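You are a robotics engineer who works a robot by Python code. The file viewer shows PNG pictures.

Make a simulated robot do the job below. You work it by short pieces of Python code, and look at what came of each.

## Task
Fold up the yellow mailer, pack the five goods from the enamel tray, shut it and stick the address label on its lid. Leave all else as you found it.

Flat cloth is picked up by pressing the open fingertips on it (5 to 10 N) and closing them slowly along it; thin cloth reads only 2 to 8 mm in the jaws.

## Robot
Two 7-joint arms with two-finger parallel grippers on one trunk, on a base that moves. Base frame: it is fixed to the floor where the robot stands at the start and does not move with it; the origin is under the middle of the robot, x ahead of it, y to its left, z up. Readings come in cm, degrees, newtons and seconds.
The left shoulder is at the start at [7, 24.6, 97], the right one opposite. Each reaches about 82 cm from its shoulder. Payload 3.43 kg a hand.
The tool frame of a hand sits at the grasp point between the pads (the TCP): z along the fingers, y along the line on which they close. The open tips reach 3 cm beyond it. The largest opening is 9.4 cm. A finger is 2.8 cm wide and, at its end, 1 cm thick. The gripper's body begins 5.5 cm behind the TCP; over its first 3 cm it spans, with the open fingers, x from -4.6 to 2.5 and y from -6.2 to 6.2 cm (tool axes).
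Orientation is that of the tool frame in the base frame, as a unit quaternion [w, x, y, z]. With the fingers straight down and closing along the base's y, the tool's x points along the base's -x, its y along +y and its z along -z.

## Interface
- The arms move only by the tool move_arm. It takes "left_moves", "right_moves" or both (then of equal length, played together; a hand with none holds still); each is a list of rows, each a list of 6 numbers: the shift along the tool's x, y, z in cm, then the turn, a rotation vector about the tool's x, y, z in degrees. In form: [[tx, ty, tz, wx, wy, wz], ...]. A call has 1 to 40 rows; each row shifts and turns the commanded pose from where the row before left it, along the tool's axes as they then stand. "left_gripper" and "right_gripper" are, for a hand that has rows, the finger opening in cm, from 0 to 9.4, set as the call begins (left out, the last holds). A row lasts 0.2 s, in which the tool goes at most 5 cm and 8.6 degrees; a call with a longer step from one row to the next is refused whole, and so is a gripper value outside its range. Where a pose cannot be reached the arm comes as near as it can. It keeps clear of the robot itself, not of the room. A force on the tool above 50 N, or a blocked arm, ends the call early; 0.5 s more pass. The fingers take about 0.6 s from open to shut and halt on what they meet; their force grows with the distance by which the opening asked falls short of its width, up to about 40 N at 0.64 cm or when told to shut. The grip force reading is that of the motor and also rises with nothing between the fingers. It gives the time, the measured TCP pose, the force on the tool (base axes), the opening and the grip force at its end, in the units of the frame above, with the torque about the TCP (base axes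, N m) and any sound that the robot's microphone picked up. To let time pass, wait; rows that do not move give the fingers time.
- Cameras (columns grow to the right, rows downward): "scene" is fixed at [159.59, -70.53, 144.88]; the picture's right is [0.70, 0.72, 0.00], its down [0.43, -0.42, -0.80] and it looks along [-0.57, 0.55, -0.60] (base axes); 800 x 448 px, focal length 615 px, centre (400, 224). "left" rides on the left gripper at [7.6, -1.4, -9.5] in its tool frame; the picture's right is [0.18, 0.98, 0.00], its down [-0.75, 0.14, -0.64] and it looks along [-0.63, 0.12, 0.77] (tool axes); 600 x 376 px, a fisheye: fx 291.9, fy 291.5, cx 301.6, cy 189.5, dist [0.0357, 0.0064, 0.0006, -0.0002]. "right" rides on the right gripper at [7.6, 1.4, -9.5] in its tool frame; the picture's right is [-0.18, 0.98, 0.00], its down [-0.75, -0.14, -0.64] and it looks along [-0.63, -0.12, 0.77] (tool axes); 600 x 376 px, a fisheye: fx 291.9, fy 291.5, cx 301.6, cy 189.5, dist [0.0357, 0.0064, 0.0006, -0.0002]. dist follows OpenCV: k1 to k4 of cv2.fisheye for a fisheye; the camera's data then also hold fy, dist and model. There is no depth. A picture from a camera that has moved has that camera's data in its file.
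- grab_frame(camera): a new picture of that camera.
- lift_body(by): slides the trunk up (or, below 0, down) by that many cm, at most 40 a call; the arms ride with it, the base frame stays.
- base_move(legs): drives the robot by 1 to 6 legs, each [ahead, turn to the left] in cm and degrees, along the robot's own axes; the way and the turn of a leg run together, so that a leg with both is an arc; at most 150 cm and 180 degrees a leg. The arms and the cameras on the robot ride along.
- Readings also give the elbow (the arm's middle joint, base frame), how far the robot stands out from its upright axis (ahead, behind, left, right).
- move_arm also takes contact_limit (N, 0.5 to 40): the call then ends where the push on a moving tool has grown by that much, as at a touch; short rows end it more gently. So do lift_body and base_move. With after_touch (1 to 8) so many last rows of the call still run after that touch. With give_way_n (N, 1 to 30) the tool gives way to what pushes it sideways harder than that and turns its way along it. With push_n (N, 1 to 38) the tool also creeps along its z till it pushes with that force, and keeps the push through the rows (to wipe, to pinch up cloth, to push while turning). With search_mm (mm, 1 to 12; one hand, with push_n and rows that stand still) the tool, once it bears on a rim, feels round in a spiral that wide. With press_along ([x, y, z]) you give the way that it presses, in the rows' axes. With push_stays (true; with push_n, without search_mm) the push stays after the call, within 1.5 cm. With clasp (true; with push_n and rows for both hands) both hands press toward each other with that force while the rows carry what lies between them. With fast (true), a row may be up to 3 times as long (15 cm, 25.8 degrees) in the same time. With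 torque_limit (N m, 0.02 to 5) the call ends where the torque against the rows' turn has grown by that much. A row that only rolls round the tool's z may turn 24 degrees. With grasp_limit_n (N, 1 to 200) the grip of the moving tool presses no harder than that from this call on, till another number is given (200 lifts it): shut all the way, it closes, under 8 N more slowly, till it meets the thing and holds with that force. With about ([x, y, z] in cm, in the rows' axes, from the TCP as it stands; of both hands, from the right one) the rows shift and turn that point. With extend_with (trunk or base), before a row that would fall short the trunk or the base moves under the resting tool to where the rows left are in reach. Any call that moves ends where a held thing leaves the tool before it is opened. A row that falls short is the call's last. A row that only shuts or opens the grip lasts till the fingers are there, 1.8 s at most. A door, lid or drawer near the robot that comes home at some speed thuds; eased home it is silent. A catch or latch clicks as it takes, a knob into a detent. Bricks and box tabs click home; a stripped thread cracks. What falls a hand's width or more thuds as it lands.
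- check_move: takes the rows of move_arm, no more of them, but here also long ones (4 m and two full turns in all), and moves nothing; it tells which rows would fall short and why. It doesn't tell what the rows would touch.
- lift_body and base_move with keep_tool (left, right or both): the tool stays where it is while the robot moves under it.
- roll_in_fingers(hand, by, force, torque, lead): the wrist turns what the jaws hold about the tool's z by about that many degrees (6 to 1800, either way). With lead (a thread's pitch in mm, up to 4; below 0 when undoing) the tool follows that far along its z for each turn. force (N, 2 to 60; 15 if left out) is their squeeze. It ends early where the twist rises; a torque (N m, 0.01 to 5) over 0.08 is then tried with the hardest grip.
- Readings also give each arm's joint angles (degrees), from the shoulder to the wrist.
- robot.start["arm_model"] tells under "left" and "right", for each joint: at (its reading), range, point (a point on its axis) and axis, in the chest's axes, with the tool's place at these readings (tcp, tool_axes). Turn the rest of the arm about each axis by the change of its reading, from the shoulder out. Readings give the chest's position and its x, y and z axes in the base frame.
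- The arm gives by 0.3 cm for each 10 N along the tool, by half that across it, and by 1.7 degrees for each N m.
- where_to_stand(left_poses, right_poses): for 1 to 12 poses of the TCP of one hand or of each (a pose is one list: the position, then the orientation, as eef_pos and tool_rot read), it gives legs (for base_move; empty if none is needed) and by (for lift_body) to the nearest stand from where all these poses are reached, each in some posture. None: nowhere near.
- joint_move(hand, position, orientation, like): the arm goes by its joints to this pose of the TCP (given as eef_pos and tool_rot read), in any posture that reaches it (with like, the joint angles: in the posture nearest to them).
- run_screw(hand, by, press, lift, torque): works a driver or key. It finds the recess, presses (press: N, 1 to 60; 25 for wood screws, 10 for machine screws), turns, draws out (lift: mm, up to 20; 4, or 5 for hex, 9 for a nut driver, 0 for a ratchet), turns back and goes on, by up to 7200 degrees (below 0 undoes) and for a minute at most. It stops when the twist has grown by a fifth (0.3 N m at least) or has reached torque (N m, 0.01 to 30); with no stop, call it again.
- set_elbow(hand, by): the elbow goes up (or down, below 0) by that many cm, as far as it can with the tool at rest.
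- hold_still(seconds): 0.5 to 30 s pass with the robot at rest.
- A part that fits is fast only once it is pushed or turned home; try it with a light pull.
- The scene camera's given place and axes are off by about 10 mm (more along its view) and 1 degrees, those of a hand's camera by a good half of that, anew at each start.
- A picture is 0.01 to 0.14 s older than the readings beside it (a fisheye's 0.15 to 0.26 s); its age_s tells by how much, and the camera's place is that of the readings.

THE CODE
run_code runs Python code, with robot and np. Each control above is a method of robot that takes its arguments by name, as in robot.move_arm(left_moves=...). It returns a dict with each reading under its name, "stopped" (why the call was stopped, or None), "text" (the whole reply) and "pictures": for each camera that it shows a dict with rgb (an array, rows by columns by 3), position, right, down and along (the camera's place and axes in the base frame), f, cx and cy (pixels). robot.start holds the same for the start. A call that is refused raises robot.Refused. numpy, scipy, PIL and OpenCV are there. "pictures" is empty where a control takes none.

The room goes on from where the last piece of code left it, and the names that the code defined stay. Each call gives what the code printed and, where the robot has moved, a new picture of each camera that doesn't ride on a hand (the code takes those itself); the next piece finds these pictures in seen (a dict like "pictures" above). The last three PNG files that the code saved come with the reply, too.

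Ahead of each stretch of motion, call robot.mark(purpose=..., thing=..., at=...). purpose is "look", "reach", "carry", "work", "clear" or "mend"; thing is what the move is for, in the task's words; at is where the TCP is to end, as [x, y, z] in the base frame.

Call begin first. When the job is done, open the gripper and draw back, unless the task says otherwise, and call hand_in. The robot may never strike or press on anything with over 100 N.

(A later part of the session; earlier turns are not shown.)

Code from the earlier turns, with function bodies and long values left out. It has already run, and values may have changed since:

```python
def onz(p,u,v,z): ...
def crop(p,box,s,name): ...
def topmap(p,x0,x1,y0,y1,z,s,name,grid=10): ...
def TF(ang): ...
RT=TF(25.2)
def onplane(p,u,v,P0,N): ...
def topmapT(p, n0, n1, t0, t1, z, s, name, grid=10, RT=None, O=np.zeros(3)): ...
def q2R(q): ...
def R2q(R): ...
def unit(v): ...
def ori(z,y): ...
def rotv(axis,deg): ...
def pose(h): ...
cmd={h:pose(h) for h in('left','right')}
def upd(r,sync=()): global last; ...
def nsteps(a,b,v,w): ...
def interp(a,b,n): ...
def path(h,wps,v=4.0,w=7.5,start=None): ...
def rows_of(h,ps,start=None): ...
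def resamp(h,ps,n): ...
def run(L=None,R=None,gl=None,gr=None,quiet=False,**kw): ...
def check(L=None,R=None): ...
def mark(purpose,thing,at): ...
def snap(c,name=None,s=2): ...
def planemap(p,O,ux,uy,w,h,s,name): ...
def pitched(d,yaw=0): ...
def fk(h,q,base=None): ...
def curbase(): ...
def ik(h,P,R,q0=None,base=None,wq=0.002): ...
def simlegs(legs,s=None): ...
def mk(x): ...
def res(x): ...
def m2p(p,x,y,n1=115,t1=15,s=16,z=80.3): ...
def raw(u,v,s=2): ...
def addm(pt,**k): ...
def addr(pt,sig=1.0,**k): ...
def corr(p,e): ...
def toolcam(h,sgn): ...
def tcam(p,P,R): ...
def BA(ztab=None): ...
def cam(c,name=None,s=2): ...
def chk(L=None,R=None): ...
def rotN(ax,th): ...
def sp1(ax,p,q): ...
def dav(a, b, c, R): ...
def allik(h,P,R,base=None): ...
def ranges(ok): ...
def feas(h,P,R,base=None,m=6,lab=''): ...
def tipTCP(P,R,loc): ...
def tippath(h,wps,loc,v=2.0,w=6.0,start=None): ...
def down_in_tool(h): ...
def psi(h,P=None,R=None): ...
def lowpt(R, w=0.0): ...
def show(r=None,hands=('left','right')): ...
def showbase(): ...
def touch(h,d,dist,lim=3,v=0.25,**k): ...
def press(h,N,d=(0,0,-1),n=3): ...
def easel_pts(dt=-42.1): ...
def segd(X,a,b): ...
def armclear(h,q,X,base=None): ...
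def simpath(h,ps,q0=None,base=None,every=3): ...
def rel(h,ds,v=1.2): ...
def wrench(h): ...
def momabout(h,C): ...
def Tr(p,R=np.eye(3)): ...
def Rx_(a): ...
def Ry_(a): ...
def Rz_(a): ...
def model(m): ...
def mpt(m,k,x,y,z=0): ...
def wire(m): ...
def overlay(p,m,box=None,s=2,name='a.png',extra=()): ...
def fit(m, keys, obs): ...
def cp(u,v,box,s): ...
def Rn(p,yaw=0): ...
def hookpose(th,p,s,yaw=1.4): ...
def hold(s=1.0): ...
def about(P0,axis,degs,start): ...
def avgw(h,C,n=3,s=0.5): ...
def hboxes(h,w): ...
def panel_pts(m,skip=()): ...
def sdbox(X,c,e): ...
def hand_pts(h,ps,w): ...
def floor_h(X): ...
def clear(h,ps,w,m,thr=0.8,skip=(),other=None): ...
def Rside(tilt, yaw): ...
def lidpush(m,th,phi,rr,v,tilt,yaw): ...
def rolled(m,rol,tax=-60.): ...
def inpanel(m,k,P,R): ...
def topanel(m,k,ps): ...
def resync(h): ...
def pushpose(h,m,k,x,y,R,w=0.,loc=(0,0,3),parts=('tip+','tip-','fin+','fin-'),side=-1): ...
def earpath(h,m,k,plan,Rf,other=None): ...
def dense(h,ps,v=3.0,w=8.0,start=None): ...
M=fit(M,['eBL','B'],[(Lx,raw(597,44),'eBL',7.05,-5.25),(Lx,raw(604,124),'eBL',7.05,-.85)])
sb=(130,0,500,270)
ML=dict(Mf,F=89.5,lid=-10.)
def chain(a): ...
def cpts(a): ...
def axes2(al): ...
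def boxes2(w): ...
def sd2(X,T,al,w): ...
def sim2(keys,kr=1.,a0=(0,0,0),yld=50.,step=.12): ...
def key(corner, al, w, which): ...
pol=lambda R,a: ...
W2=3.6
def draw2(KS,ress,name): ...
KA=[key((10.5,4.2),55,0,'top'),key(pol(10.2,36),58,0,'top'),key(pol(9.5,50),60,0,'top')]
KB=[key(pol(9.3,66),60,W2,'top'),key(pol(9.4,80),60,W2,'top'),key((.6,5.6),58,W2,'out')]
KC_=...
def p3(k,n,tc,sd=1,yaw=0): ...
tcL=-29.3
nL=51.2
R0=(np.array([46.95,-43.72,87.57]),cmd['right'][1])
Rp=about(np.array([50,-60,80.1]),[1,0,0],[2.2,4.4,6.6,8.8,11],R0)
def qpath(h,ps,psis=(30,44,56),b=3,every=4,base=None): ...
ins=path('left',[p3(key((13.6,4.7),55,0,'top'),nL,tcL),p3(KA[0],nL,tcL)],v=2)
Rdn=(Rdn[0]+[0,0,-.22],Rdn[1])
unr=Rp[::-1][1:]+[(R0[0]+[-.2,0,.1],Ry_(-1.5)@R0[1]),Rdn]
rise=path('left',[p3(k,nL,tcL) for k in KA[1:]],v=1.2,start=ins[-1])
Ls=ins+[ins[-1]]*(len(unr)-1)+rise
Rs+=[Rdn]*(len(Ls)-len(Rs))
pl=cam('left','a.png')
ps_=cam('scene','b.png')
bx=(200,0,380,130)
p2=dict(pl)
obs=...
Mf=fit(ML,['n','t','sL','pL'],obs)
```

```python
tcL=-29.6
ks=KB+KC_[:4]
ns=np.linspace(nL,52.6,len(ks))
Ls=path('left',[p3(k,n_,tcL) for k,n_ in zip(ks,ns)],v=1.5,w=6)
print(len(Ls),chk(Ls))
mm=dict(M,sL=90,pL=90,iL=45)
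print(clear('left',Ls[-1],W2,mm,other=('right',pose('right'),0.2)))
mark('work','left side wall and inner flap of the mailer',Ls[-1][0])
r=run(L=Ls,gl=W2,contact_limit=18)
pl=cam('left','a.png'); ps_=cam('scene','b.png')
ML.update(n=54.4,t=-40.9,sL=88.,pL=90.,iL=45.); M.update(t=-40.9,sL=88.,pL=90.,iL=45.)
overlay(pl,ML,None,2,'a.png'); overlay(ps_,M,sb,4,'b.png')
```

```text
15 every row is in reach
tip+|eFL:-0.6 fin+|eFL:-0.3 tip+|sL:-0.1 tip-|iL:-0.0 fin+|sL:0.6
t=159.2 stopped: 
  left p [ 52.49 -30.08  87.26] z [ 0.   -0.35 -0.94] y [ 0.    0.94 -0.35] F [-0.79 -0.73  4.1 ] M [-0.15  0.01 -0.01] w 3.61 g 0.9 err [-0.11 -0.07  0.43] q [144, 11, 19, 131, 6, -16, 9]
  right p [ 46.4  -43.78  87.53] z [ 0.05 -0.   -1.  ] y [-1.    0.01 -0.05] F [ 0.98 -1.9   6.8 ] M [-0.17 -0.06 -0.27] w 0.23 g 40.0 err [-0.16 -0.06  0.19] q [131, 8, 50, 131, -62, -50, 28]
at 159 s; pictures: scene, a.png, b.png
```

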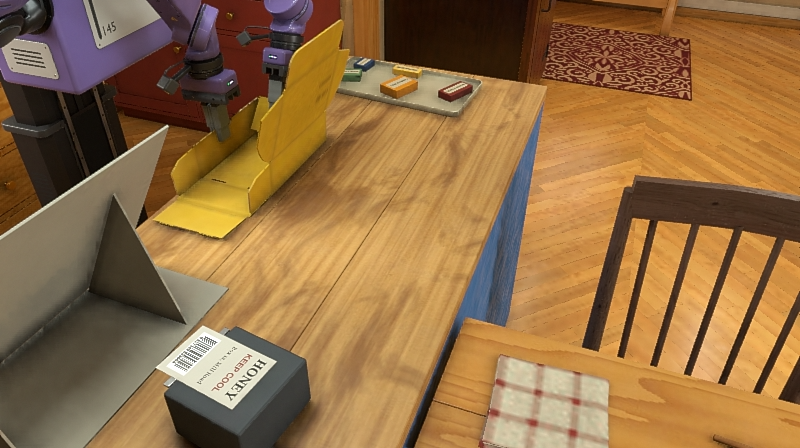

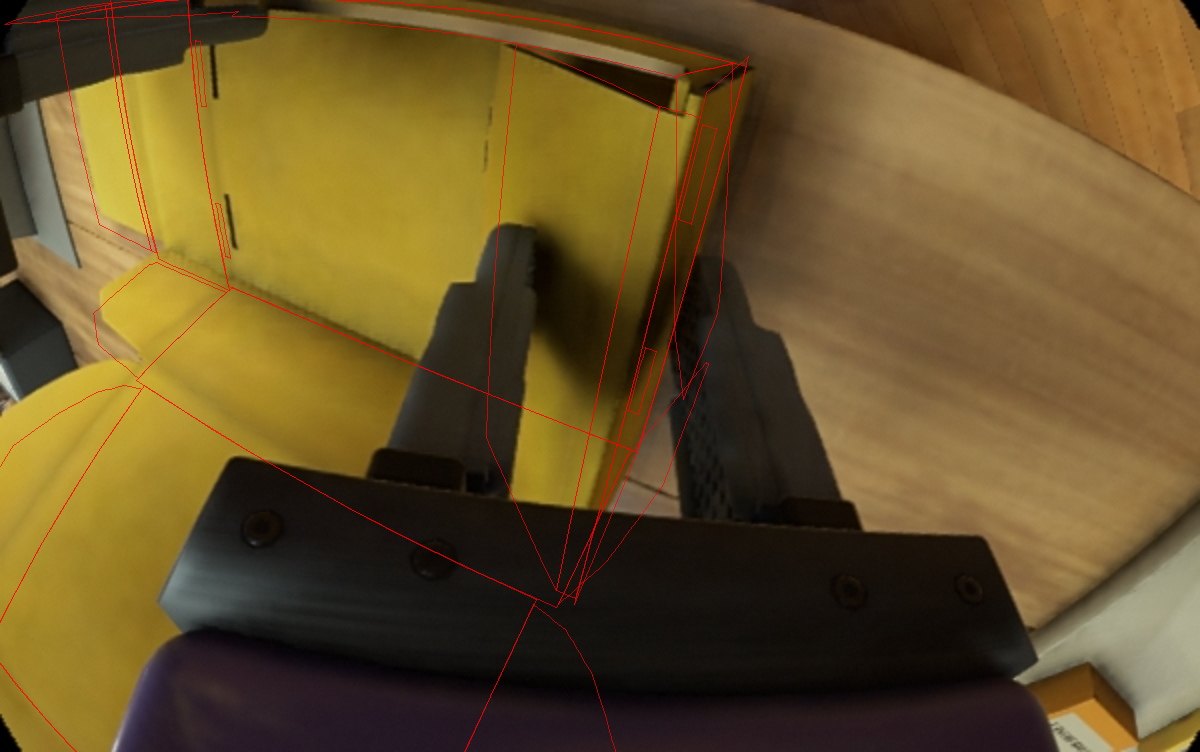

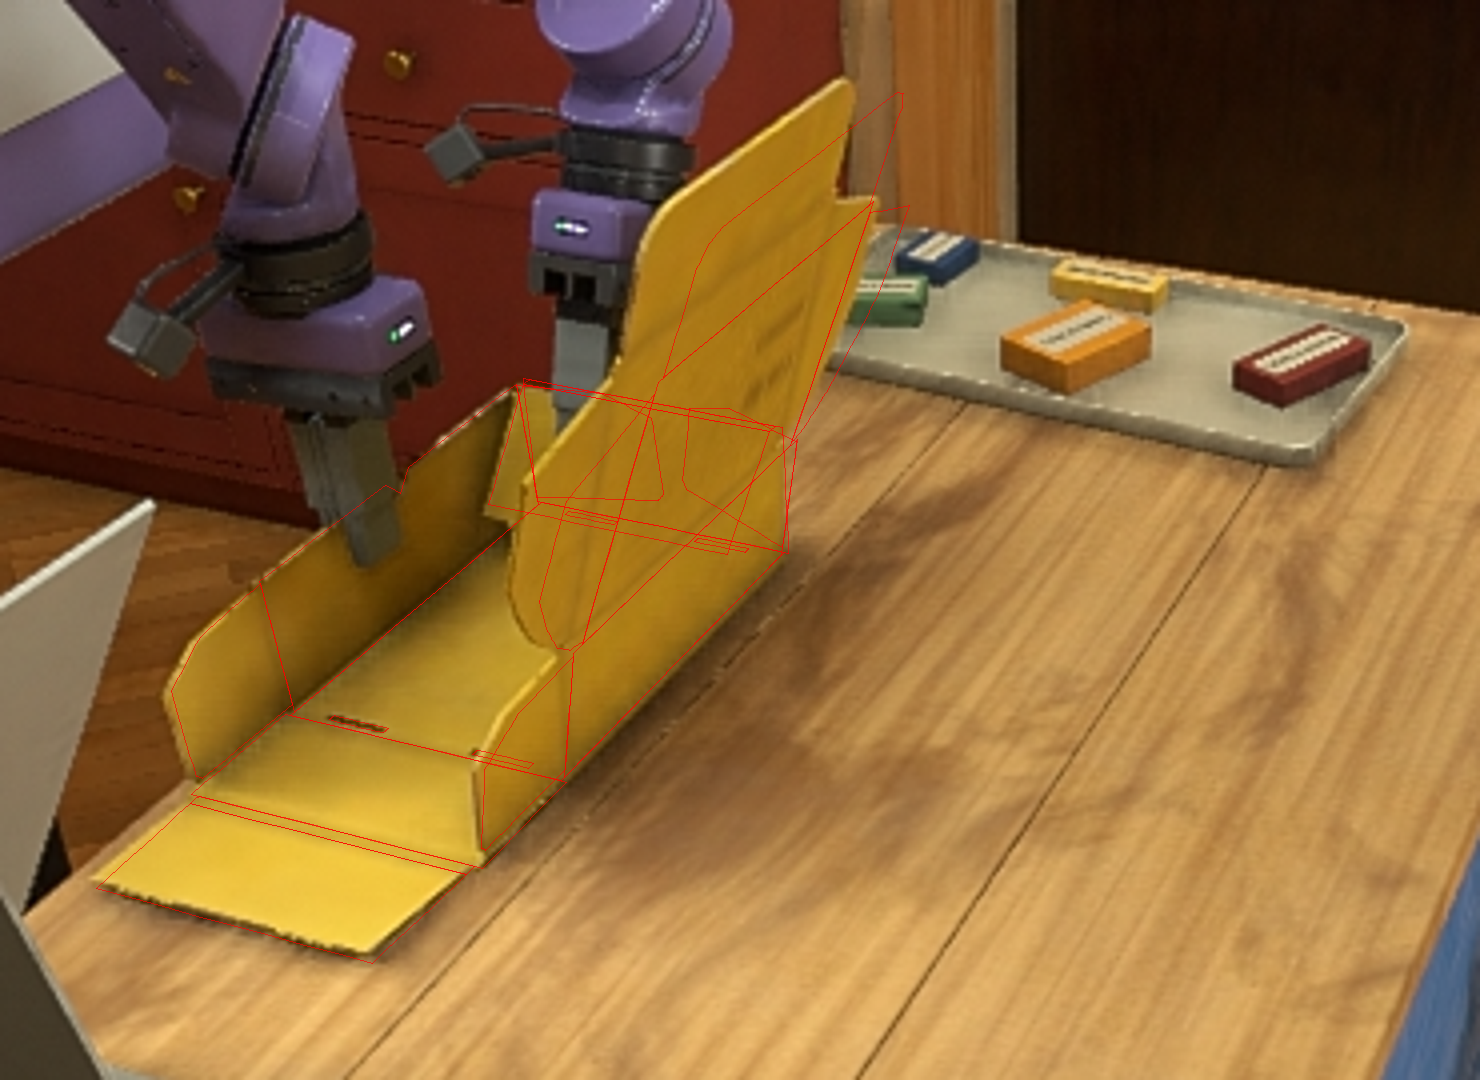

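```python
Ls=path('left',[p3(KC_[4],53.2,tcL),p3([-.33,5.7,0,W2],53.8,tcL)],v=1,w=6)
print(len(Ls),chk(Ls))
mark('work','left inner flap of the mailer',Ls[-1][0])
r=run(L=Ls,contact_limit=18)
if not r['stopped']:
    r=run(L=[cmd['left']]*3,gl=0,grasp_limit_n=40)
pl=cam('left','a.png'); ps_=cam('scene','b.png'); pr=cam('right','c.png')
crop(ps_,sb,4,'b.png')
```

```text
4 every row is in reach
t=160.5 stopped: 
  left p [ 53.79 -30.    86.05] z [ 0.01 -0.   -1.  ] y [ 0.  1. -0.] F [-2.48 -2.92  2.3 ] M [-0.16  0.03 -0.06] w 3.65 g 1.7 err [-0.01 -0.07  0.25] q [148, -15, 20, 124, 12, -24, 25]
  right p [ 46.4  -43.74  87.53] z [ 0.05 -0.   -1.  ] y [-1.    0.01 -0.05] F [1.1  0.92 6.7 ] M [-0.02 -0.08 -0.19] w 0.23 g 40.2 err [-0.16 -0.02  0.19] q [131, 8, 50, 131, -62, -50, 28]
t=161.5 stopped: 
  left p [ 53.62 -29.77  86.11] z [ 0.01 -0.04 -1.  ] y [ 0.    1.   -0.04] F [-3.05  0.33  6.5 ] M [-1.33  0.05 -0.06] w 1.47 g 39.9 err [-0.18  0.16  0.31] q [148, -13, 20, 125, 11, -23, 23]
  right p [ 46.57 -43.45  87.49] z [ 0.06  0.   -1.  ] y [-1.    0.   -0.06] F [0.79 2.61 4.7 ] M [-0.42 -0.2  -0.21] w 0.23 g 40.0 err [0.02 0.27 0.15] q [131, 8, 50, 131, -63, -50, 28]
at 162 s; pictures: scene, a.png, c.png, b.png
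```

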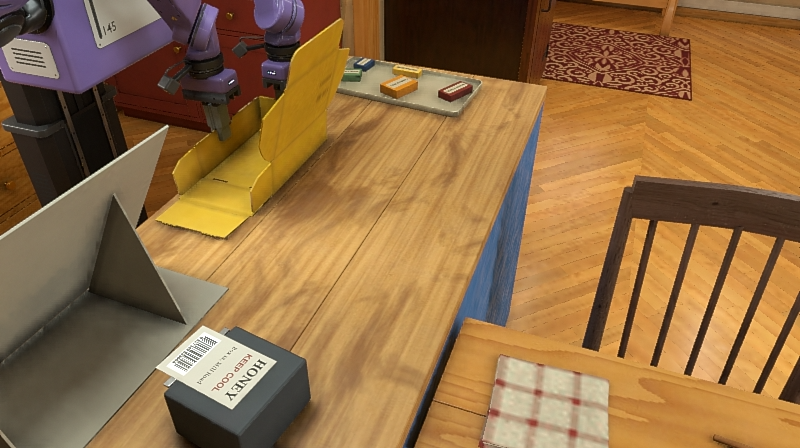

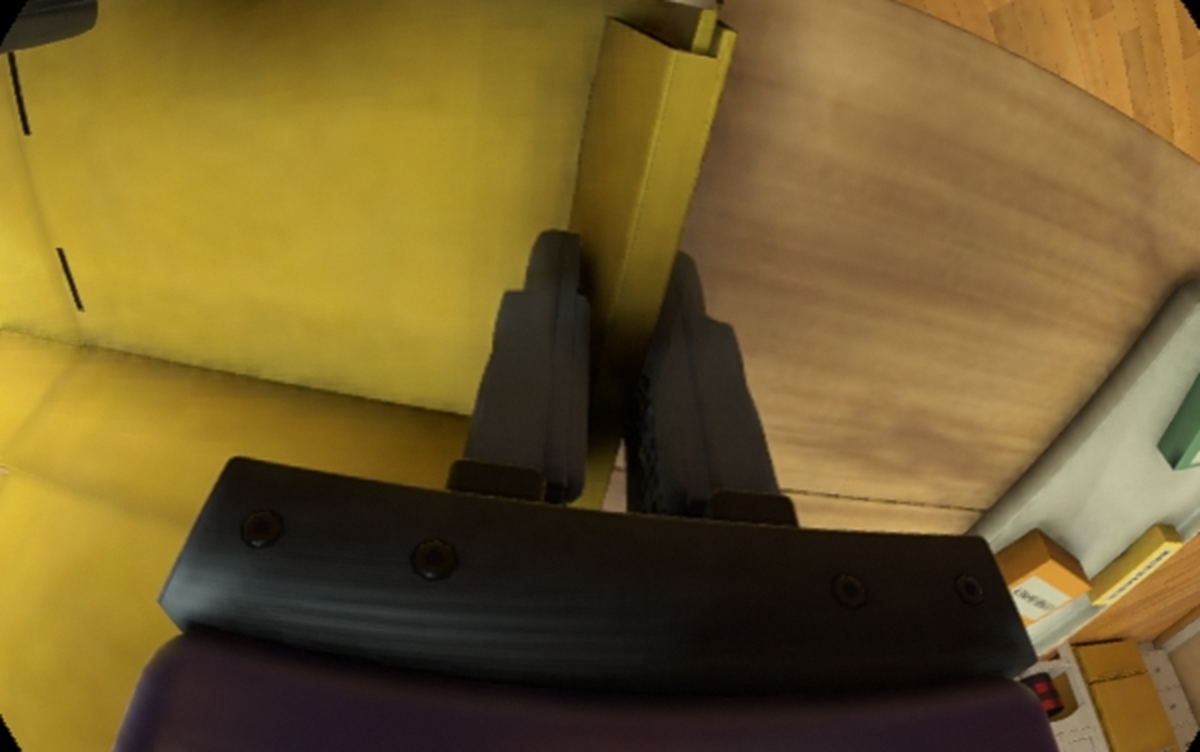

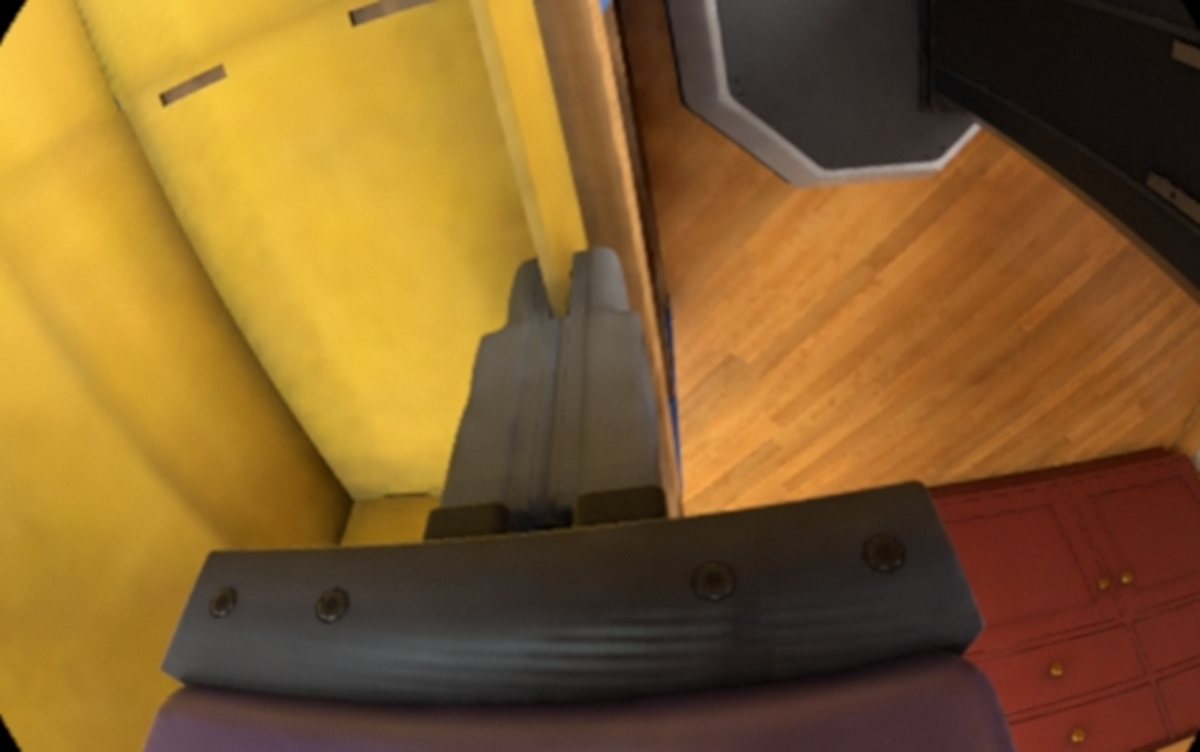

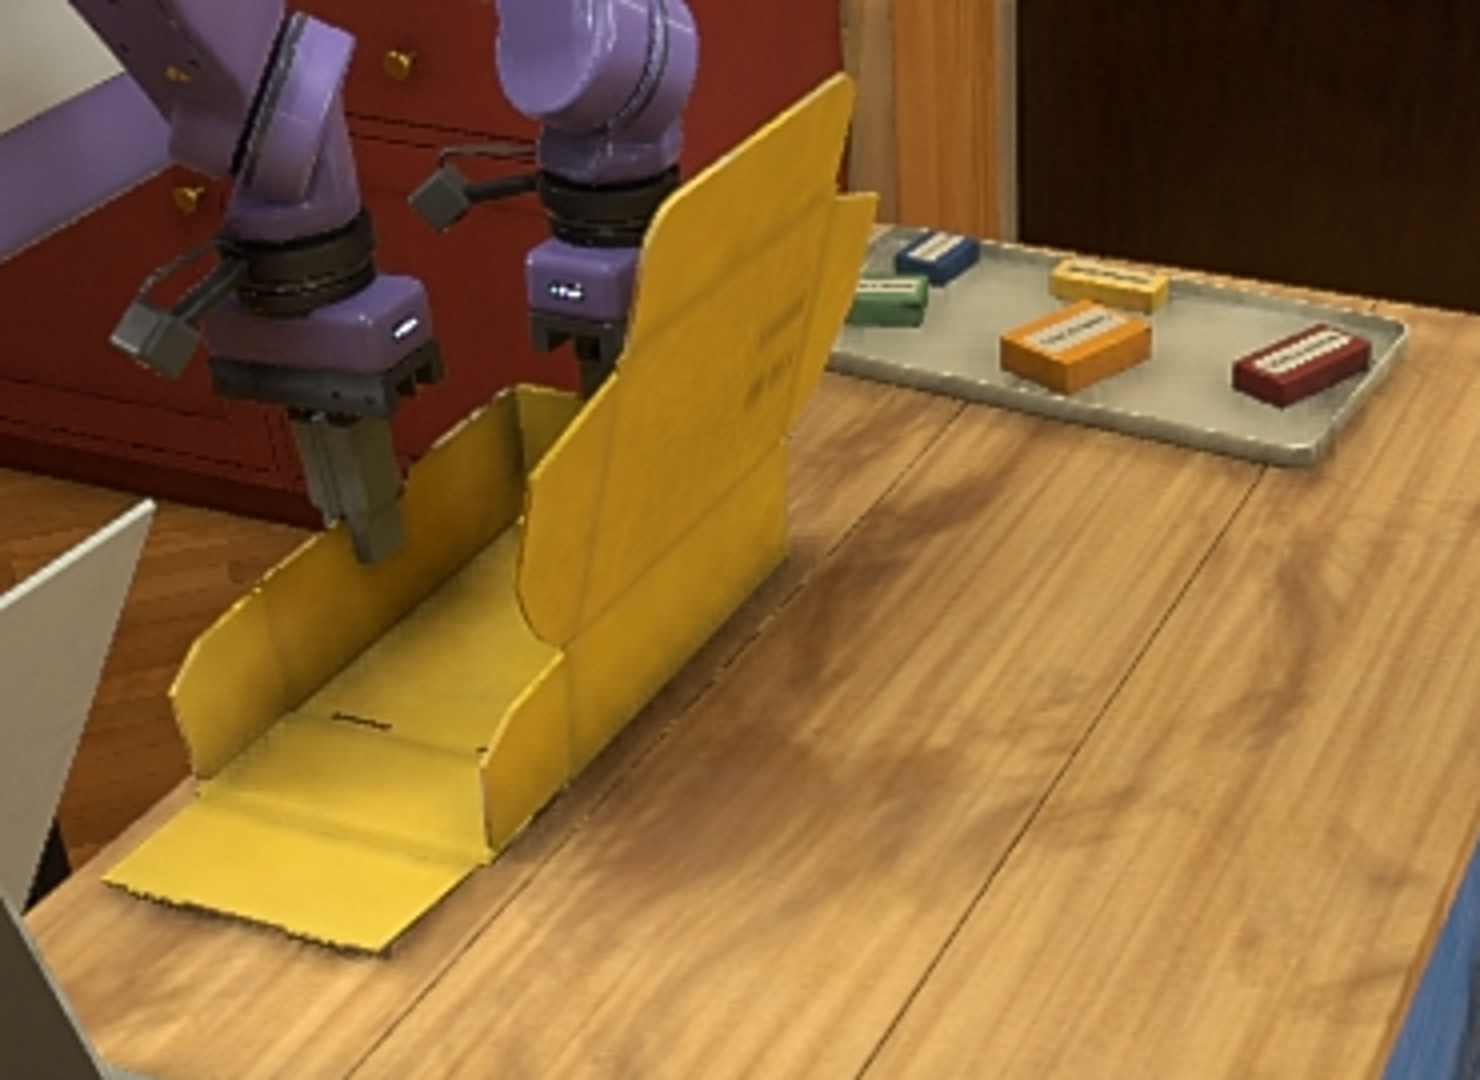

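```python
print(r['text'])
def gam(p,g=.55):
    q=dict(p); q['rgb']=np.clip((p['rgb']/255.)**g*255,0,255).astype('u1'); return q
crop(gam(pl),(250,0,400,140),8,'a.png'); crop(pr,(150,220,250,290),12,'b.png')
ML.update(sL=90.,pL=90.,iL=90.,B=87.,eFL=90.,eBL=90.,t=-40.7); overlay(gam(pl),ML,(200,0,450,270),4,'c.png')
```

```text
time: 161.5
left_eef_pos: [61.19, -4.11, 86.11]
left_tool_rot: [0.007, -0.216, 0.976, -0.017]
left_ft_force: [-2.9, -1.0, 6.5]
left_mean force: [-1.24, -4.33, 5.63]
left_wrist_torque: [-1.22, -0.52, -0.06]
left_gripper_width: 1.47
left_grasp_force: 39.9
left_joint angles: [148.1, -13.2, 20.0, 124.6, 11.2, -23.4, 23.1]
left_elbow: [46.09, -4.22, 135.37]
right_eef_pos: [60.64, -19.48, 87.49]
right_tool_rot: [-0.027, 0.843, -0.537, 0.015]
right_ft_force: [-0.4, 2.7, 4.7]
right_mean force: [0.41, 4.27, 4.61]
right_wrist_torque: [-0.3, -0.36, -0.21]
right_gripper_width: 0.23
right_grasp_force: 40.0
right_joint angles: [131.3, 7.9, 49.8, 131.0, -62.8, -49.5, 27.6]
right_elbow: [71.25, -40.59, 130.86]
left joints allow a turn about the tool's z of: [270.0, 0.0]
trunk travel left (down, up): [-70.9, 13.1]
robot x, y, heading: [32.06, -30.42, 26.9]
stands out: [43.1, 27.2, 31.2, 34.1]
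chest position: [32.19, -30.46, 113.03]
chest axes: [[0.8936, 0.4488, 0.0009], [-0.4488, 0.8936, -0.0008], [-0.0011, 0.0003, 1.0]]
stops so far: 2, the hardest at 54 N
at 162 s; pictures: a.png, b.png, c.png
```

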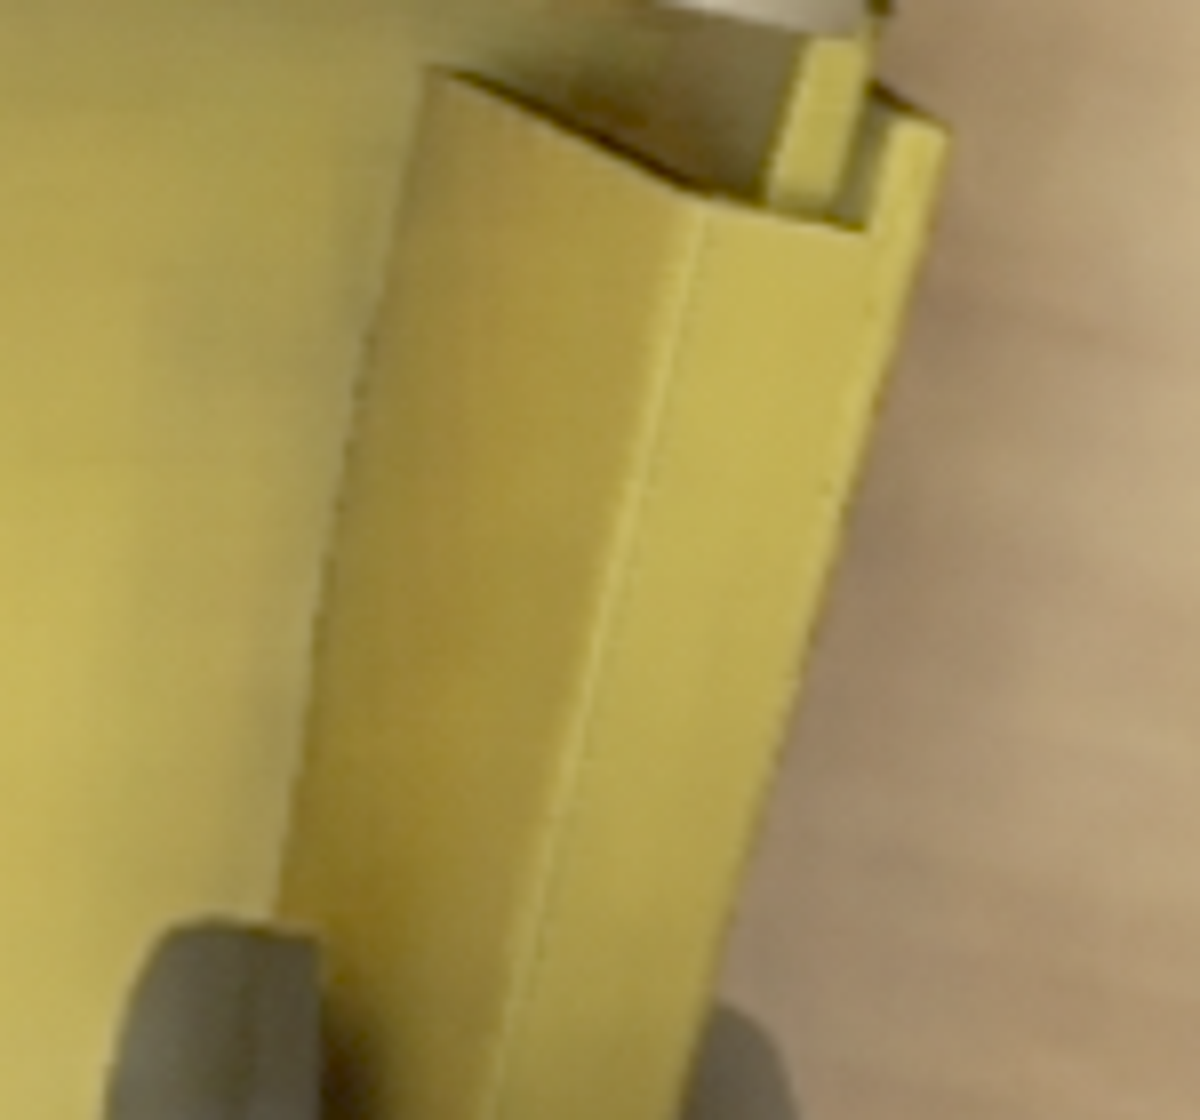

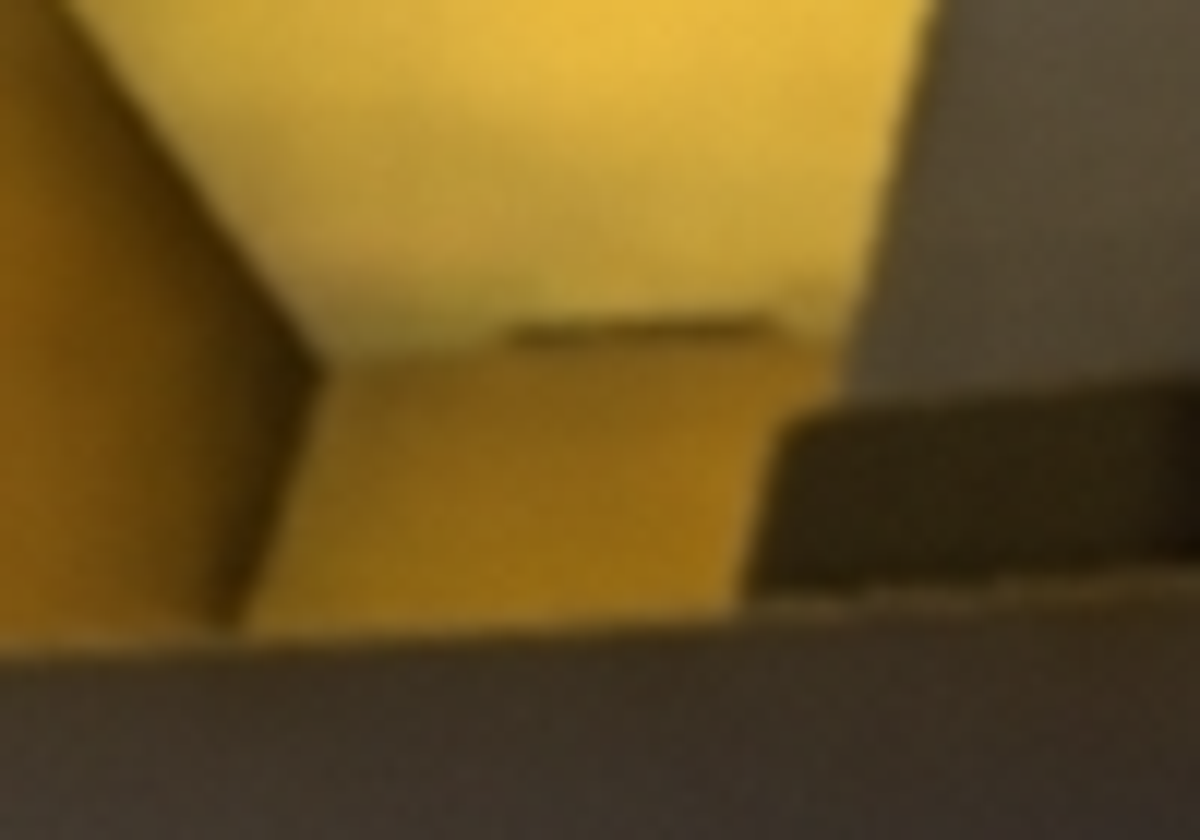

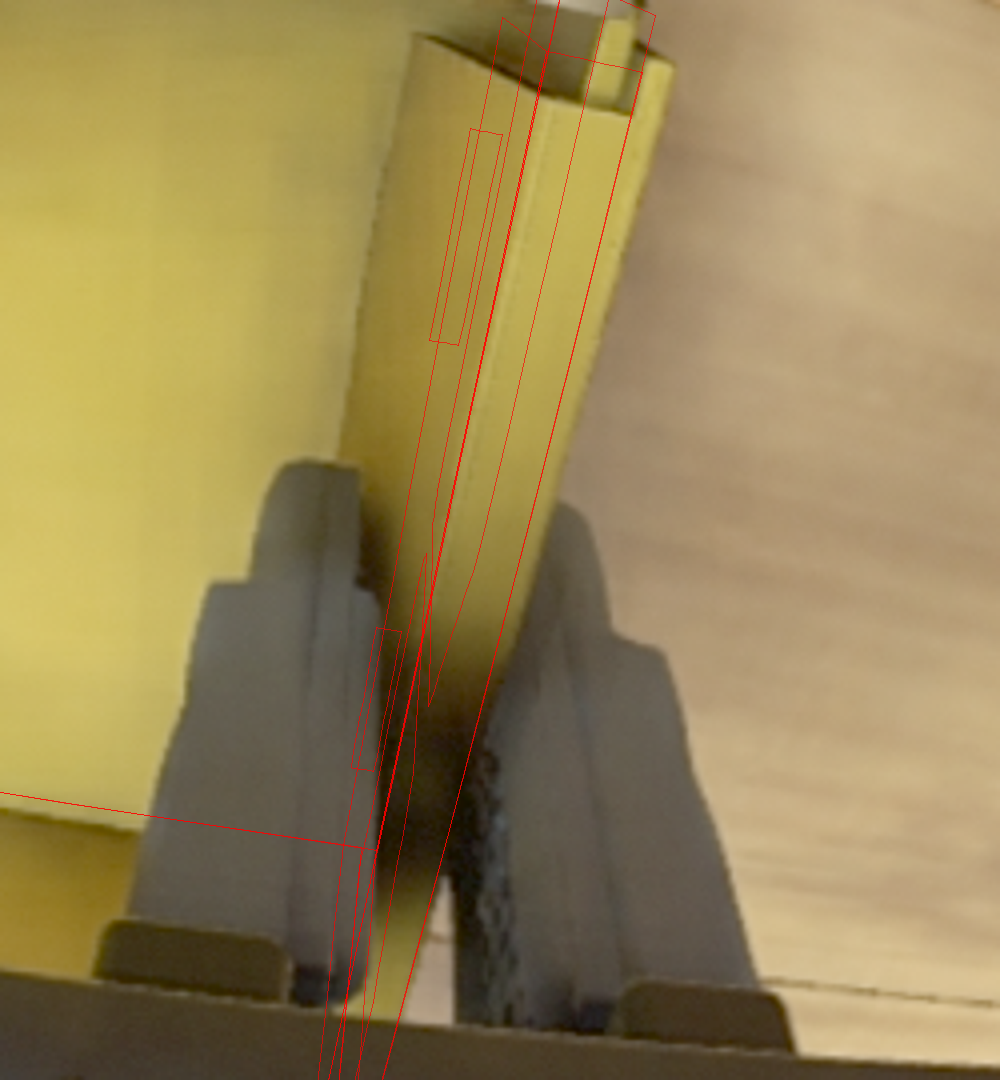

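```python
hold(0.5); show()
pr2=cam('right','c.png'); overlay(pr2,dict(M,sL=90.,pL=90.,iL=83.,B=87.,eFL=90.,eBL=90.,t=-40.7),None,2,'c.png')
```

```text
t=162.0 stopped: 
  left p [ 53.62 -29.76  86.11] z [ 0.01 -0.03 -1.  ] y [ 0.    1.   -0.03] F [-2.56  0.43  6.3 ] M [-1.35 -0.03 -0.12] w 1.46 g 39.7 err [-0.18  0.17  0.31] q [148, -13, 20, 125, 11, -23, 23]
  right p [ 46.57 -43.45  87.49] z [ 0.06  0.   -1.  ] y [-1.    0.   -0.06] F [1.97 3.72 4.6 ] M [-0.1  -0.19 -0.1 ] w 0.23 g 40.1 err [0.02 0.27 0.15] q [131, 8, 50, 131, -63, -50, 28]
at 162 s; pictures: scene, c.png
```

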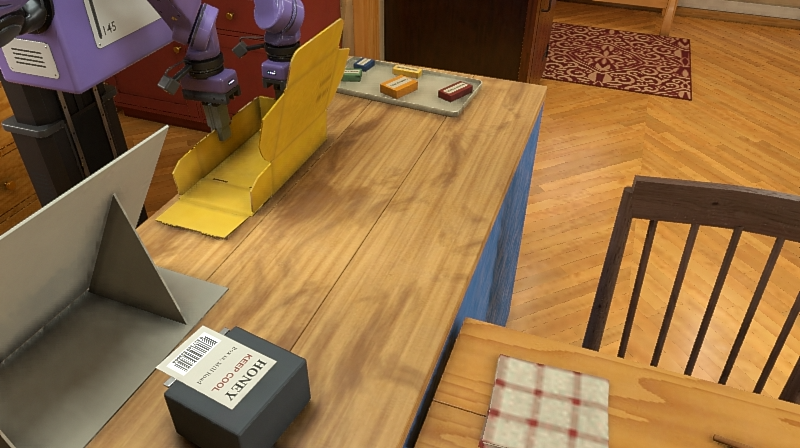

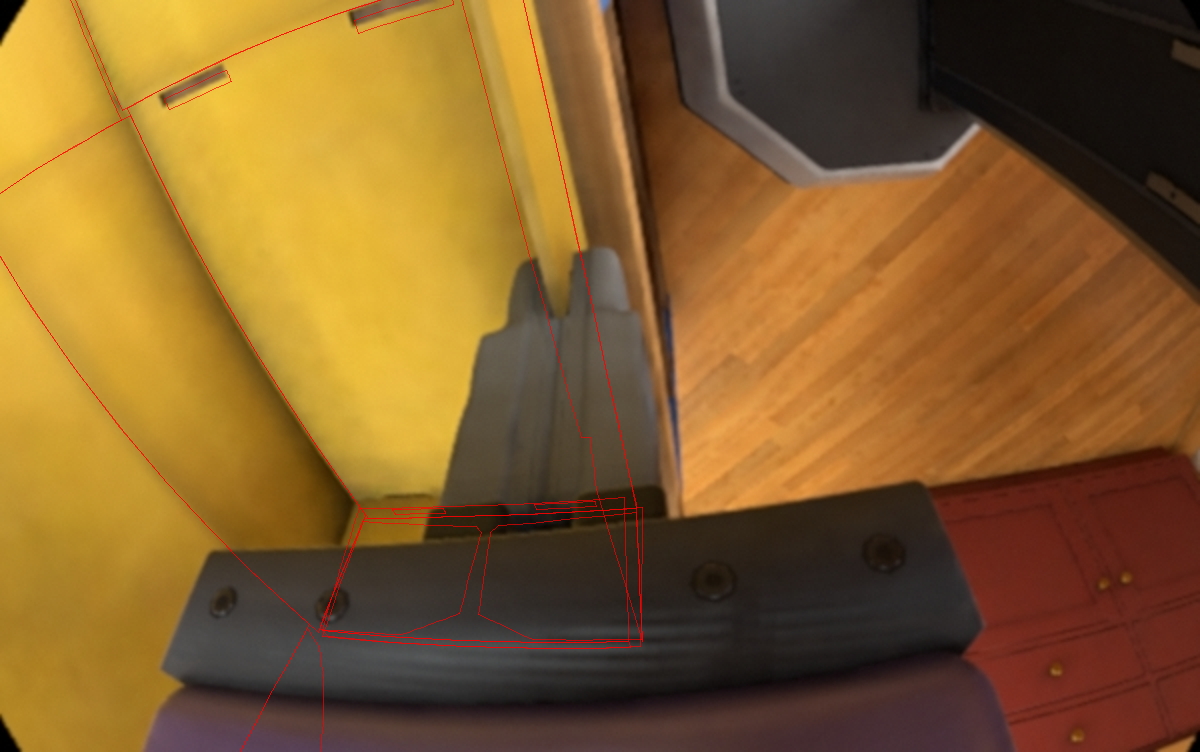

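```python
Pd=p3([-.7,3.9,-3,3.0],54.0,-29.5)
Ls=[cmd['left']]+path('left',[Pd],v=.8,w=3)
print(chk(Ls))
mark('work','left inner flap of the mailer',Pd[0])
r=run(L=Ls,gl=3.0,contact_limit=15)
if not r['stopped']:
    r=run(L=[cmd['left']]*3,gl=0,grasp_limit_n=200)
pl=cam('left','a.png'); pr=cam('right','c.png')
crop(gam(pl),(200,0,450,270),4,'a.png'); crop(pr,(150,220,250,290),12,'b.png')
```

```text
every row is in reach
t=164.9 stopped: 
  left p [ 54.05 -30.28  84.22] z [-0.    0.04 -1.  ] y [0.   1.   0.04] F [-1.34 -4.01  3.8 ] M [-0.15  0.05 -0.03] w 3.06 g 1.5 err [ 0.05 -0.08  0.22] q [140, -8, 24, 121, -24, -27, 58]
  right p [ 46.44 -43.78  87.5 ] z [ 0.06  0.   -1.  ] y [-1.    0.   -0.06] F [-1.13  2.3   6.  ] M [-0.02 -0.04 -0.06] w 0.23 g 40.0 err [-0.12 -0.06  0.16] q [131, 8, 50, 131, -63, -50, 27]
t=165.7 stopped: 
  left p [ 54.12 -29.97  84.32] z [ 0.    0.02 -1.  ] y [0.01 1.   0.02] F [0.54 5.38 5.8 ] M [-0.96 -0.23 -0.04] w 1.26 g 39.7 err [0.12 0.23 0.32] q [140, -6, 24, 122, -25, -27, 57]
  right p [ 46.4  -43.89  87.64] z [ 0.06  0.   -1.  ] y [-1.    0.   -0.06] F [-0.33 -4.93  7.9 ] M [-0.68  0.04 -0.18] w 0.23 g 40.0 err [-0.16 -0.17  0.3 ] q [131, 8, 50, 131, -63, -50, 28]
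at 166 s; pictures: scene, c.png, a.png, b.png
```

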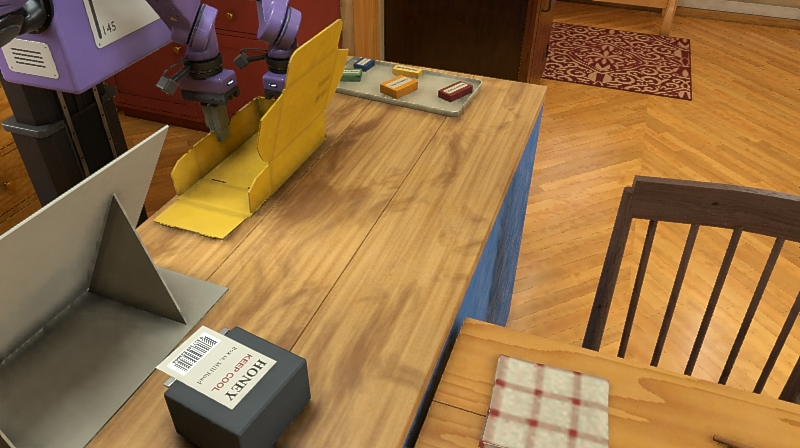

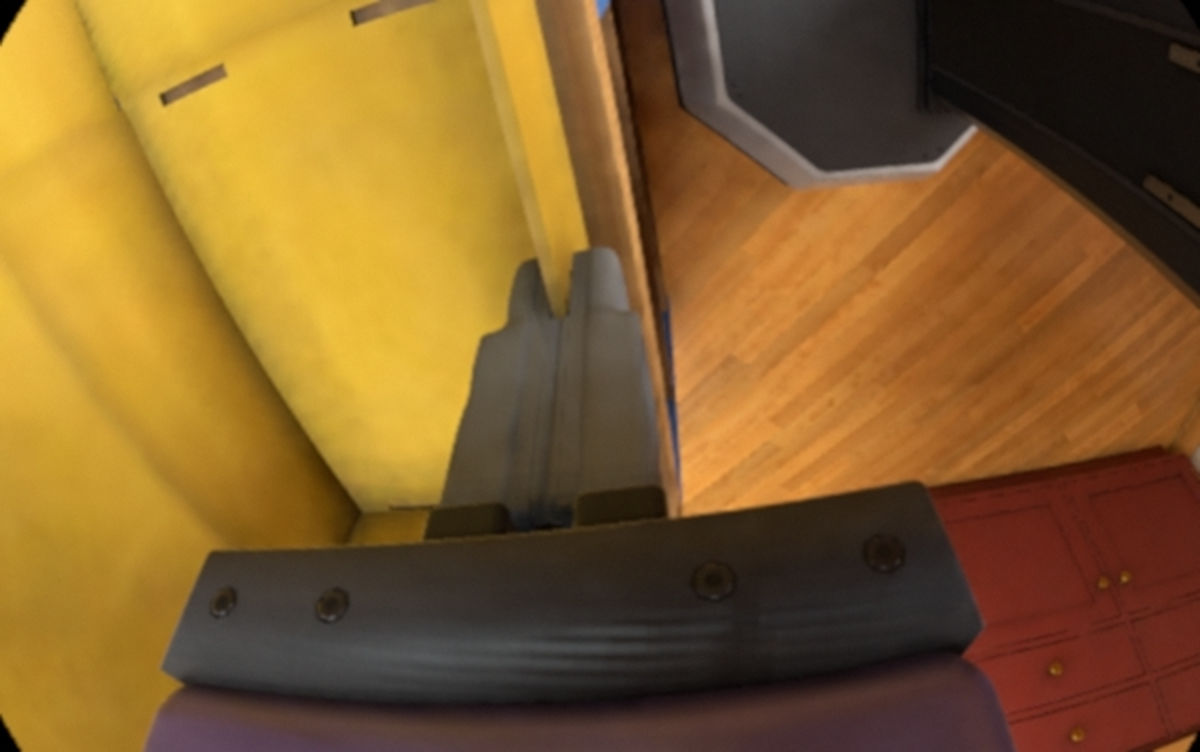

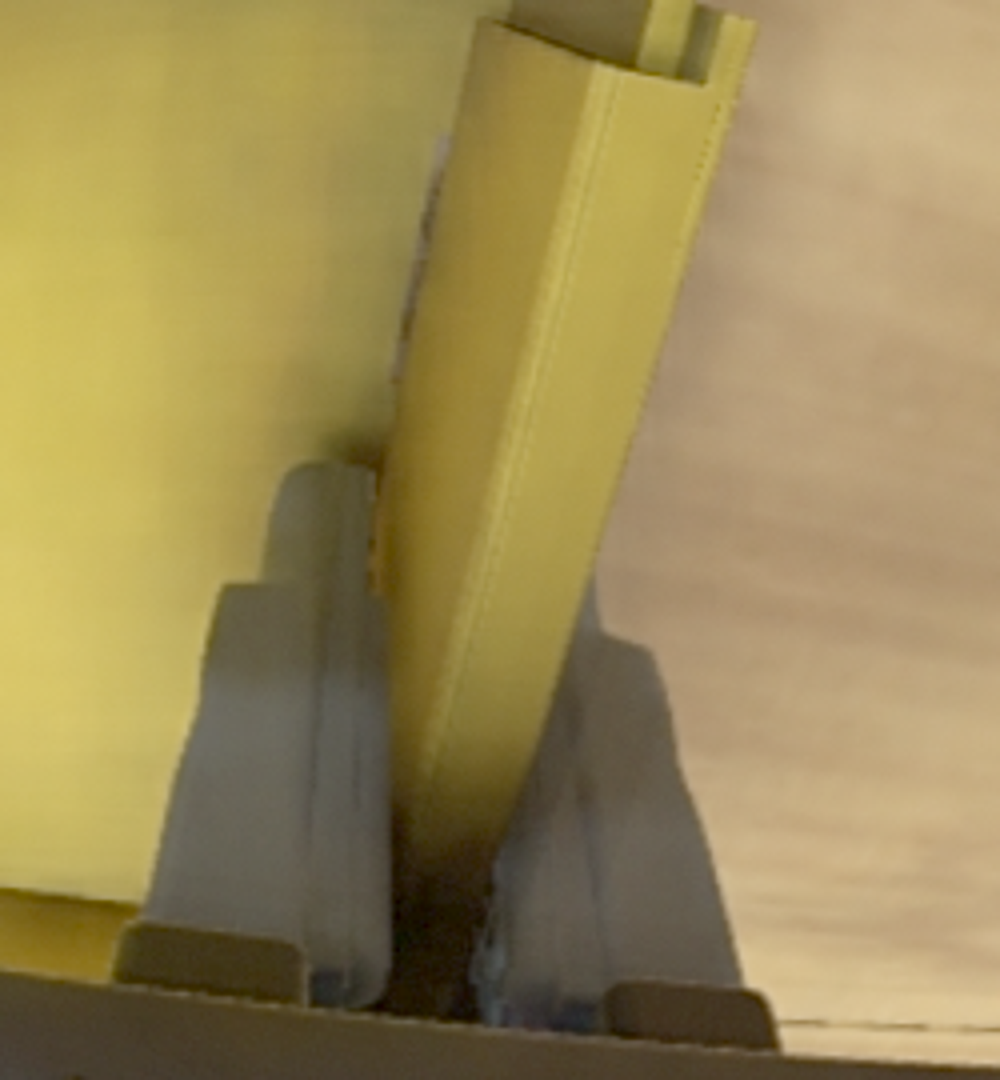

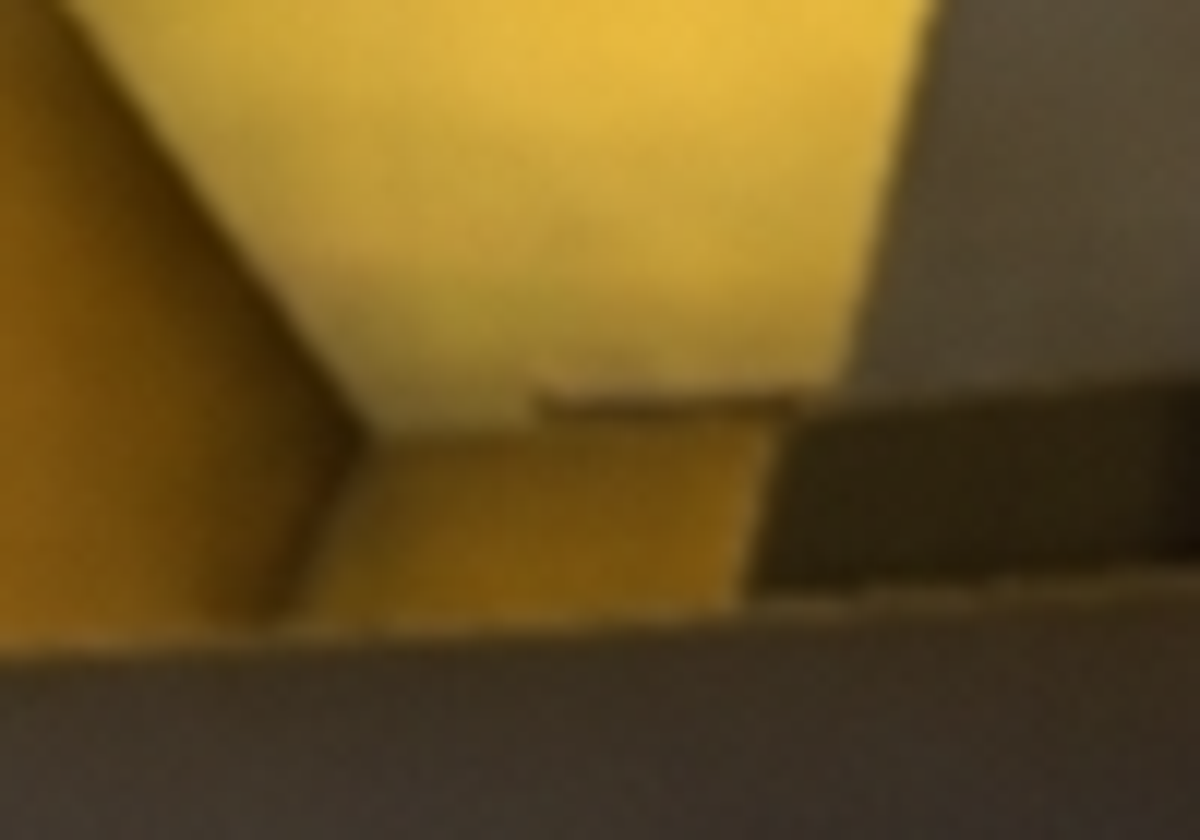

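```python
bx=(200,0,450,270)
print([l for l in r['text'].split('\n') if 'sound' in l or 'click' in l])
for nm,uv,z in (('foot',(480,18),80.55),('foot2',(400,400),80.55),('tab tip',(436,140),80.25),('tab tip2',(392,365),80.25),('spine in',(596,62),87.3),('spine in2',(425,780),87.3),('wall out',(757,20),87.25),('wall out2',(560,680),87.25),('wall in',(725,15),87.25),('ear out',(697,2),87.05),('ear in',(650,2),87.05)):
    print(nm,onz(pl,*cp(*uv,bx,4),z)@RT)
crop(gam(pl),(280,0,400,130),9,'a.png')
for nm,uv in (('tab',(535,400)),('tab',(800,392)),('foot',(375,438))): print(nm,onz(pr,*cp(*uv,(150,220,250,290),12),80.25 if nm=='tab' else 80.55)@RT)
for uv in ((162,96),(224,66),(227,75),(165,106)): print('right slot',onz(pr,*raw(*uv),80.2)@RT)
```

```text
[]
foot [ 47.74 -30.47  80.55]
foot2 [ 52.27 -30.55  80.55]
tab tip [ 49.19 -30.66  80.25]
tab tip2 [ 51.95 -30.69  80.25]
spine in [ 47.42 -30.48  87.3 ]
spine in2 [ 52.31 -30.49  87.3 ]
wall out [ 47.   -29.71  87.25]
wall out2 [ 51.33 -29.74  87.25]
wall in [ 47.02 -29.88  87.25]
ear out [ 46.99 -29.99  87.05]
ear in [ 47.06 -30.23  87.05]
tab [ 59.67 -31.06  80.25]
tab [ 57.13 -31.02  80.25]
foot [ 61.25 -30.99  80.55]
right slot [ 59.31 -52.14  80.2 ]
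right slot [ 56.38 -52.09  80.2 ]
right slot [ 56.4  -51.79  80.2 ]
right slot [ 59.37 -51.78  80.2 ]
at 166 s; pictures: a.png
```

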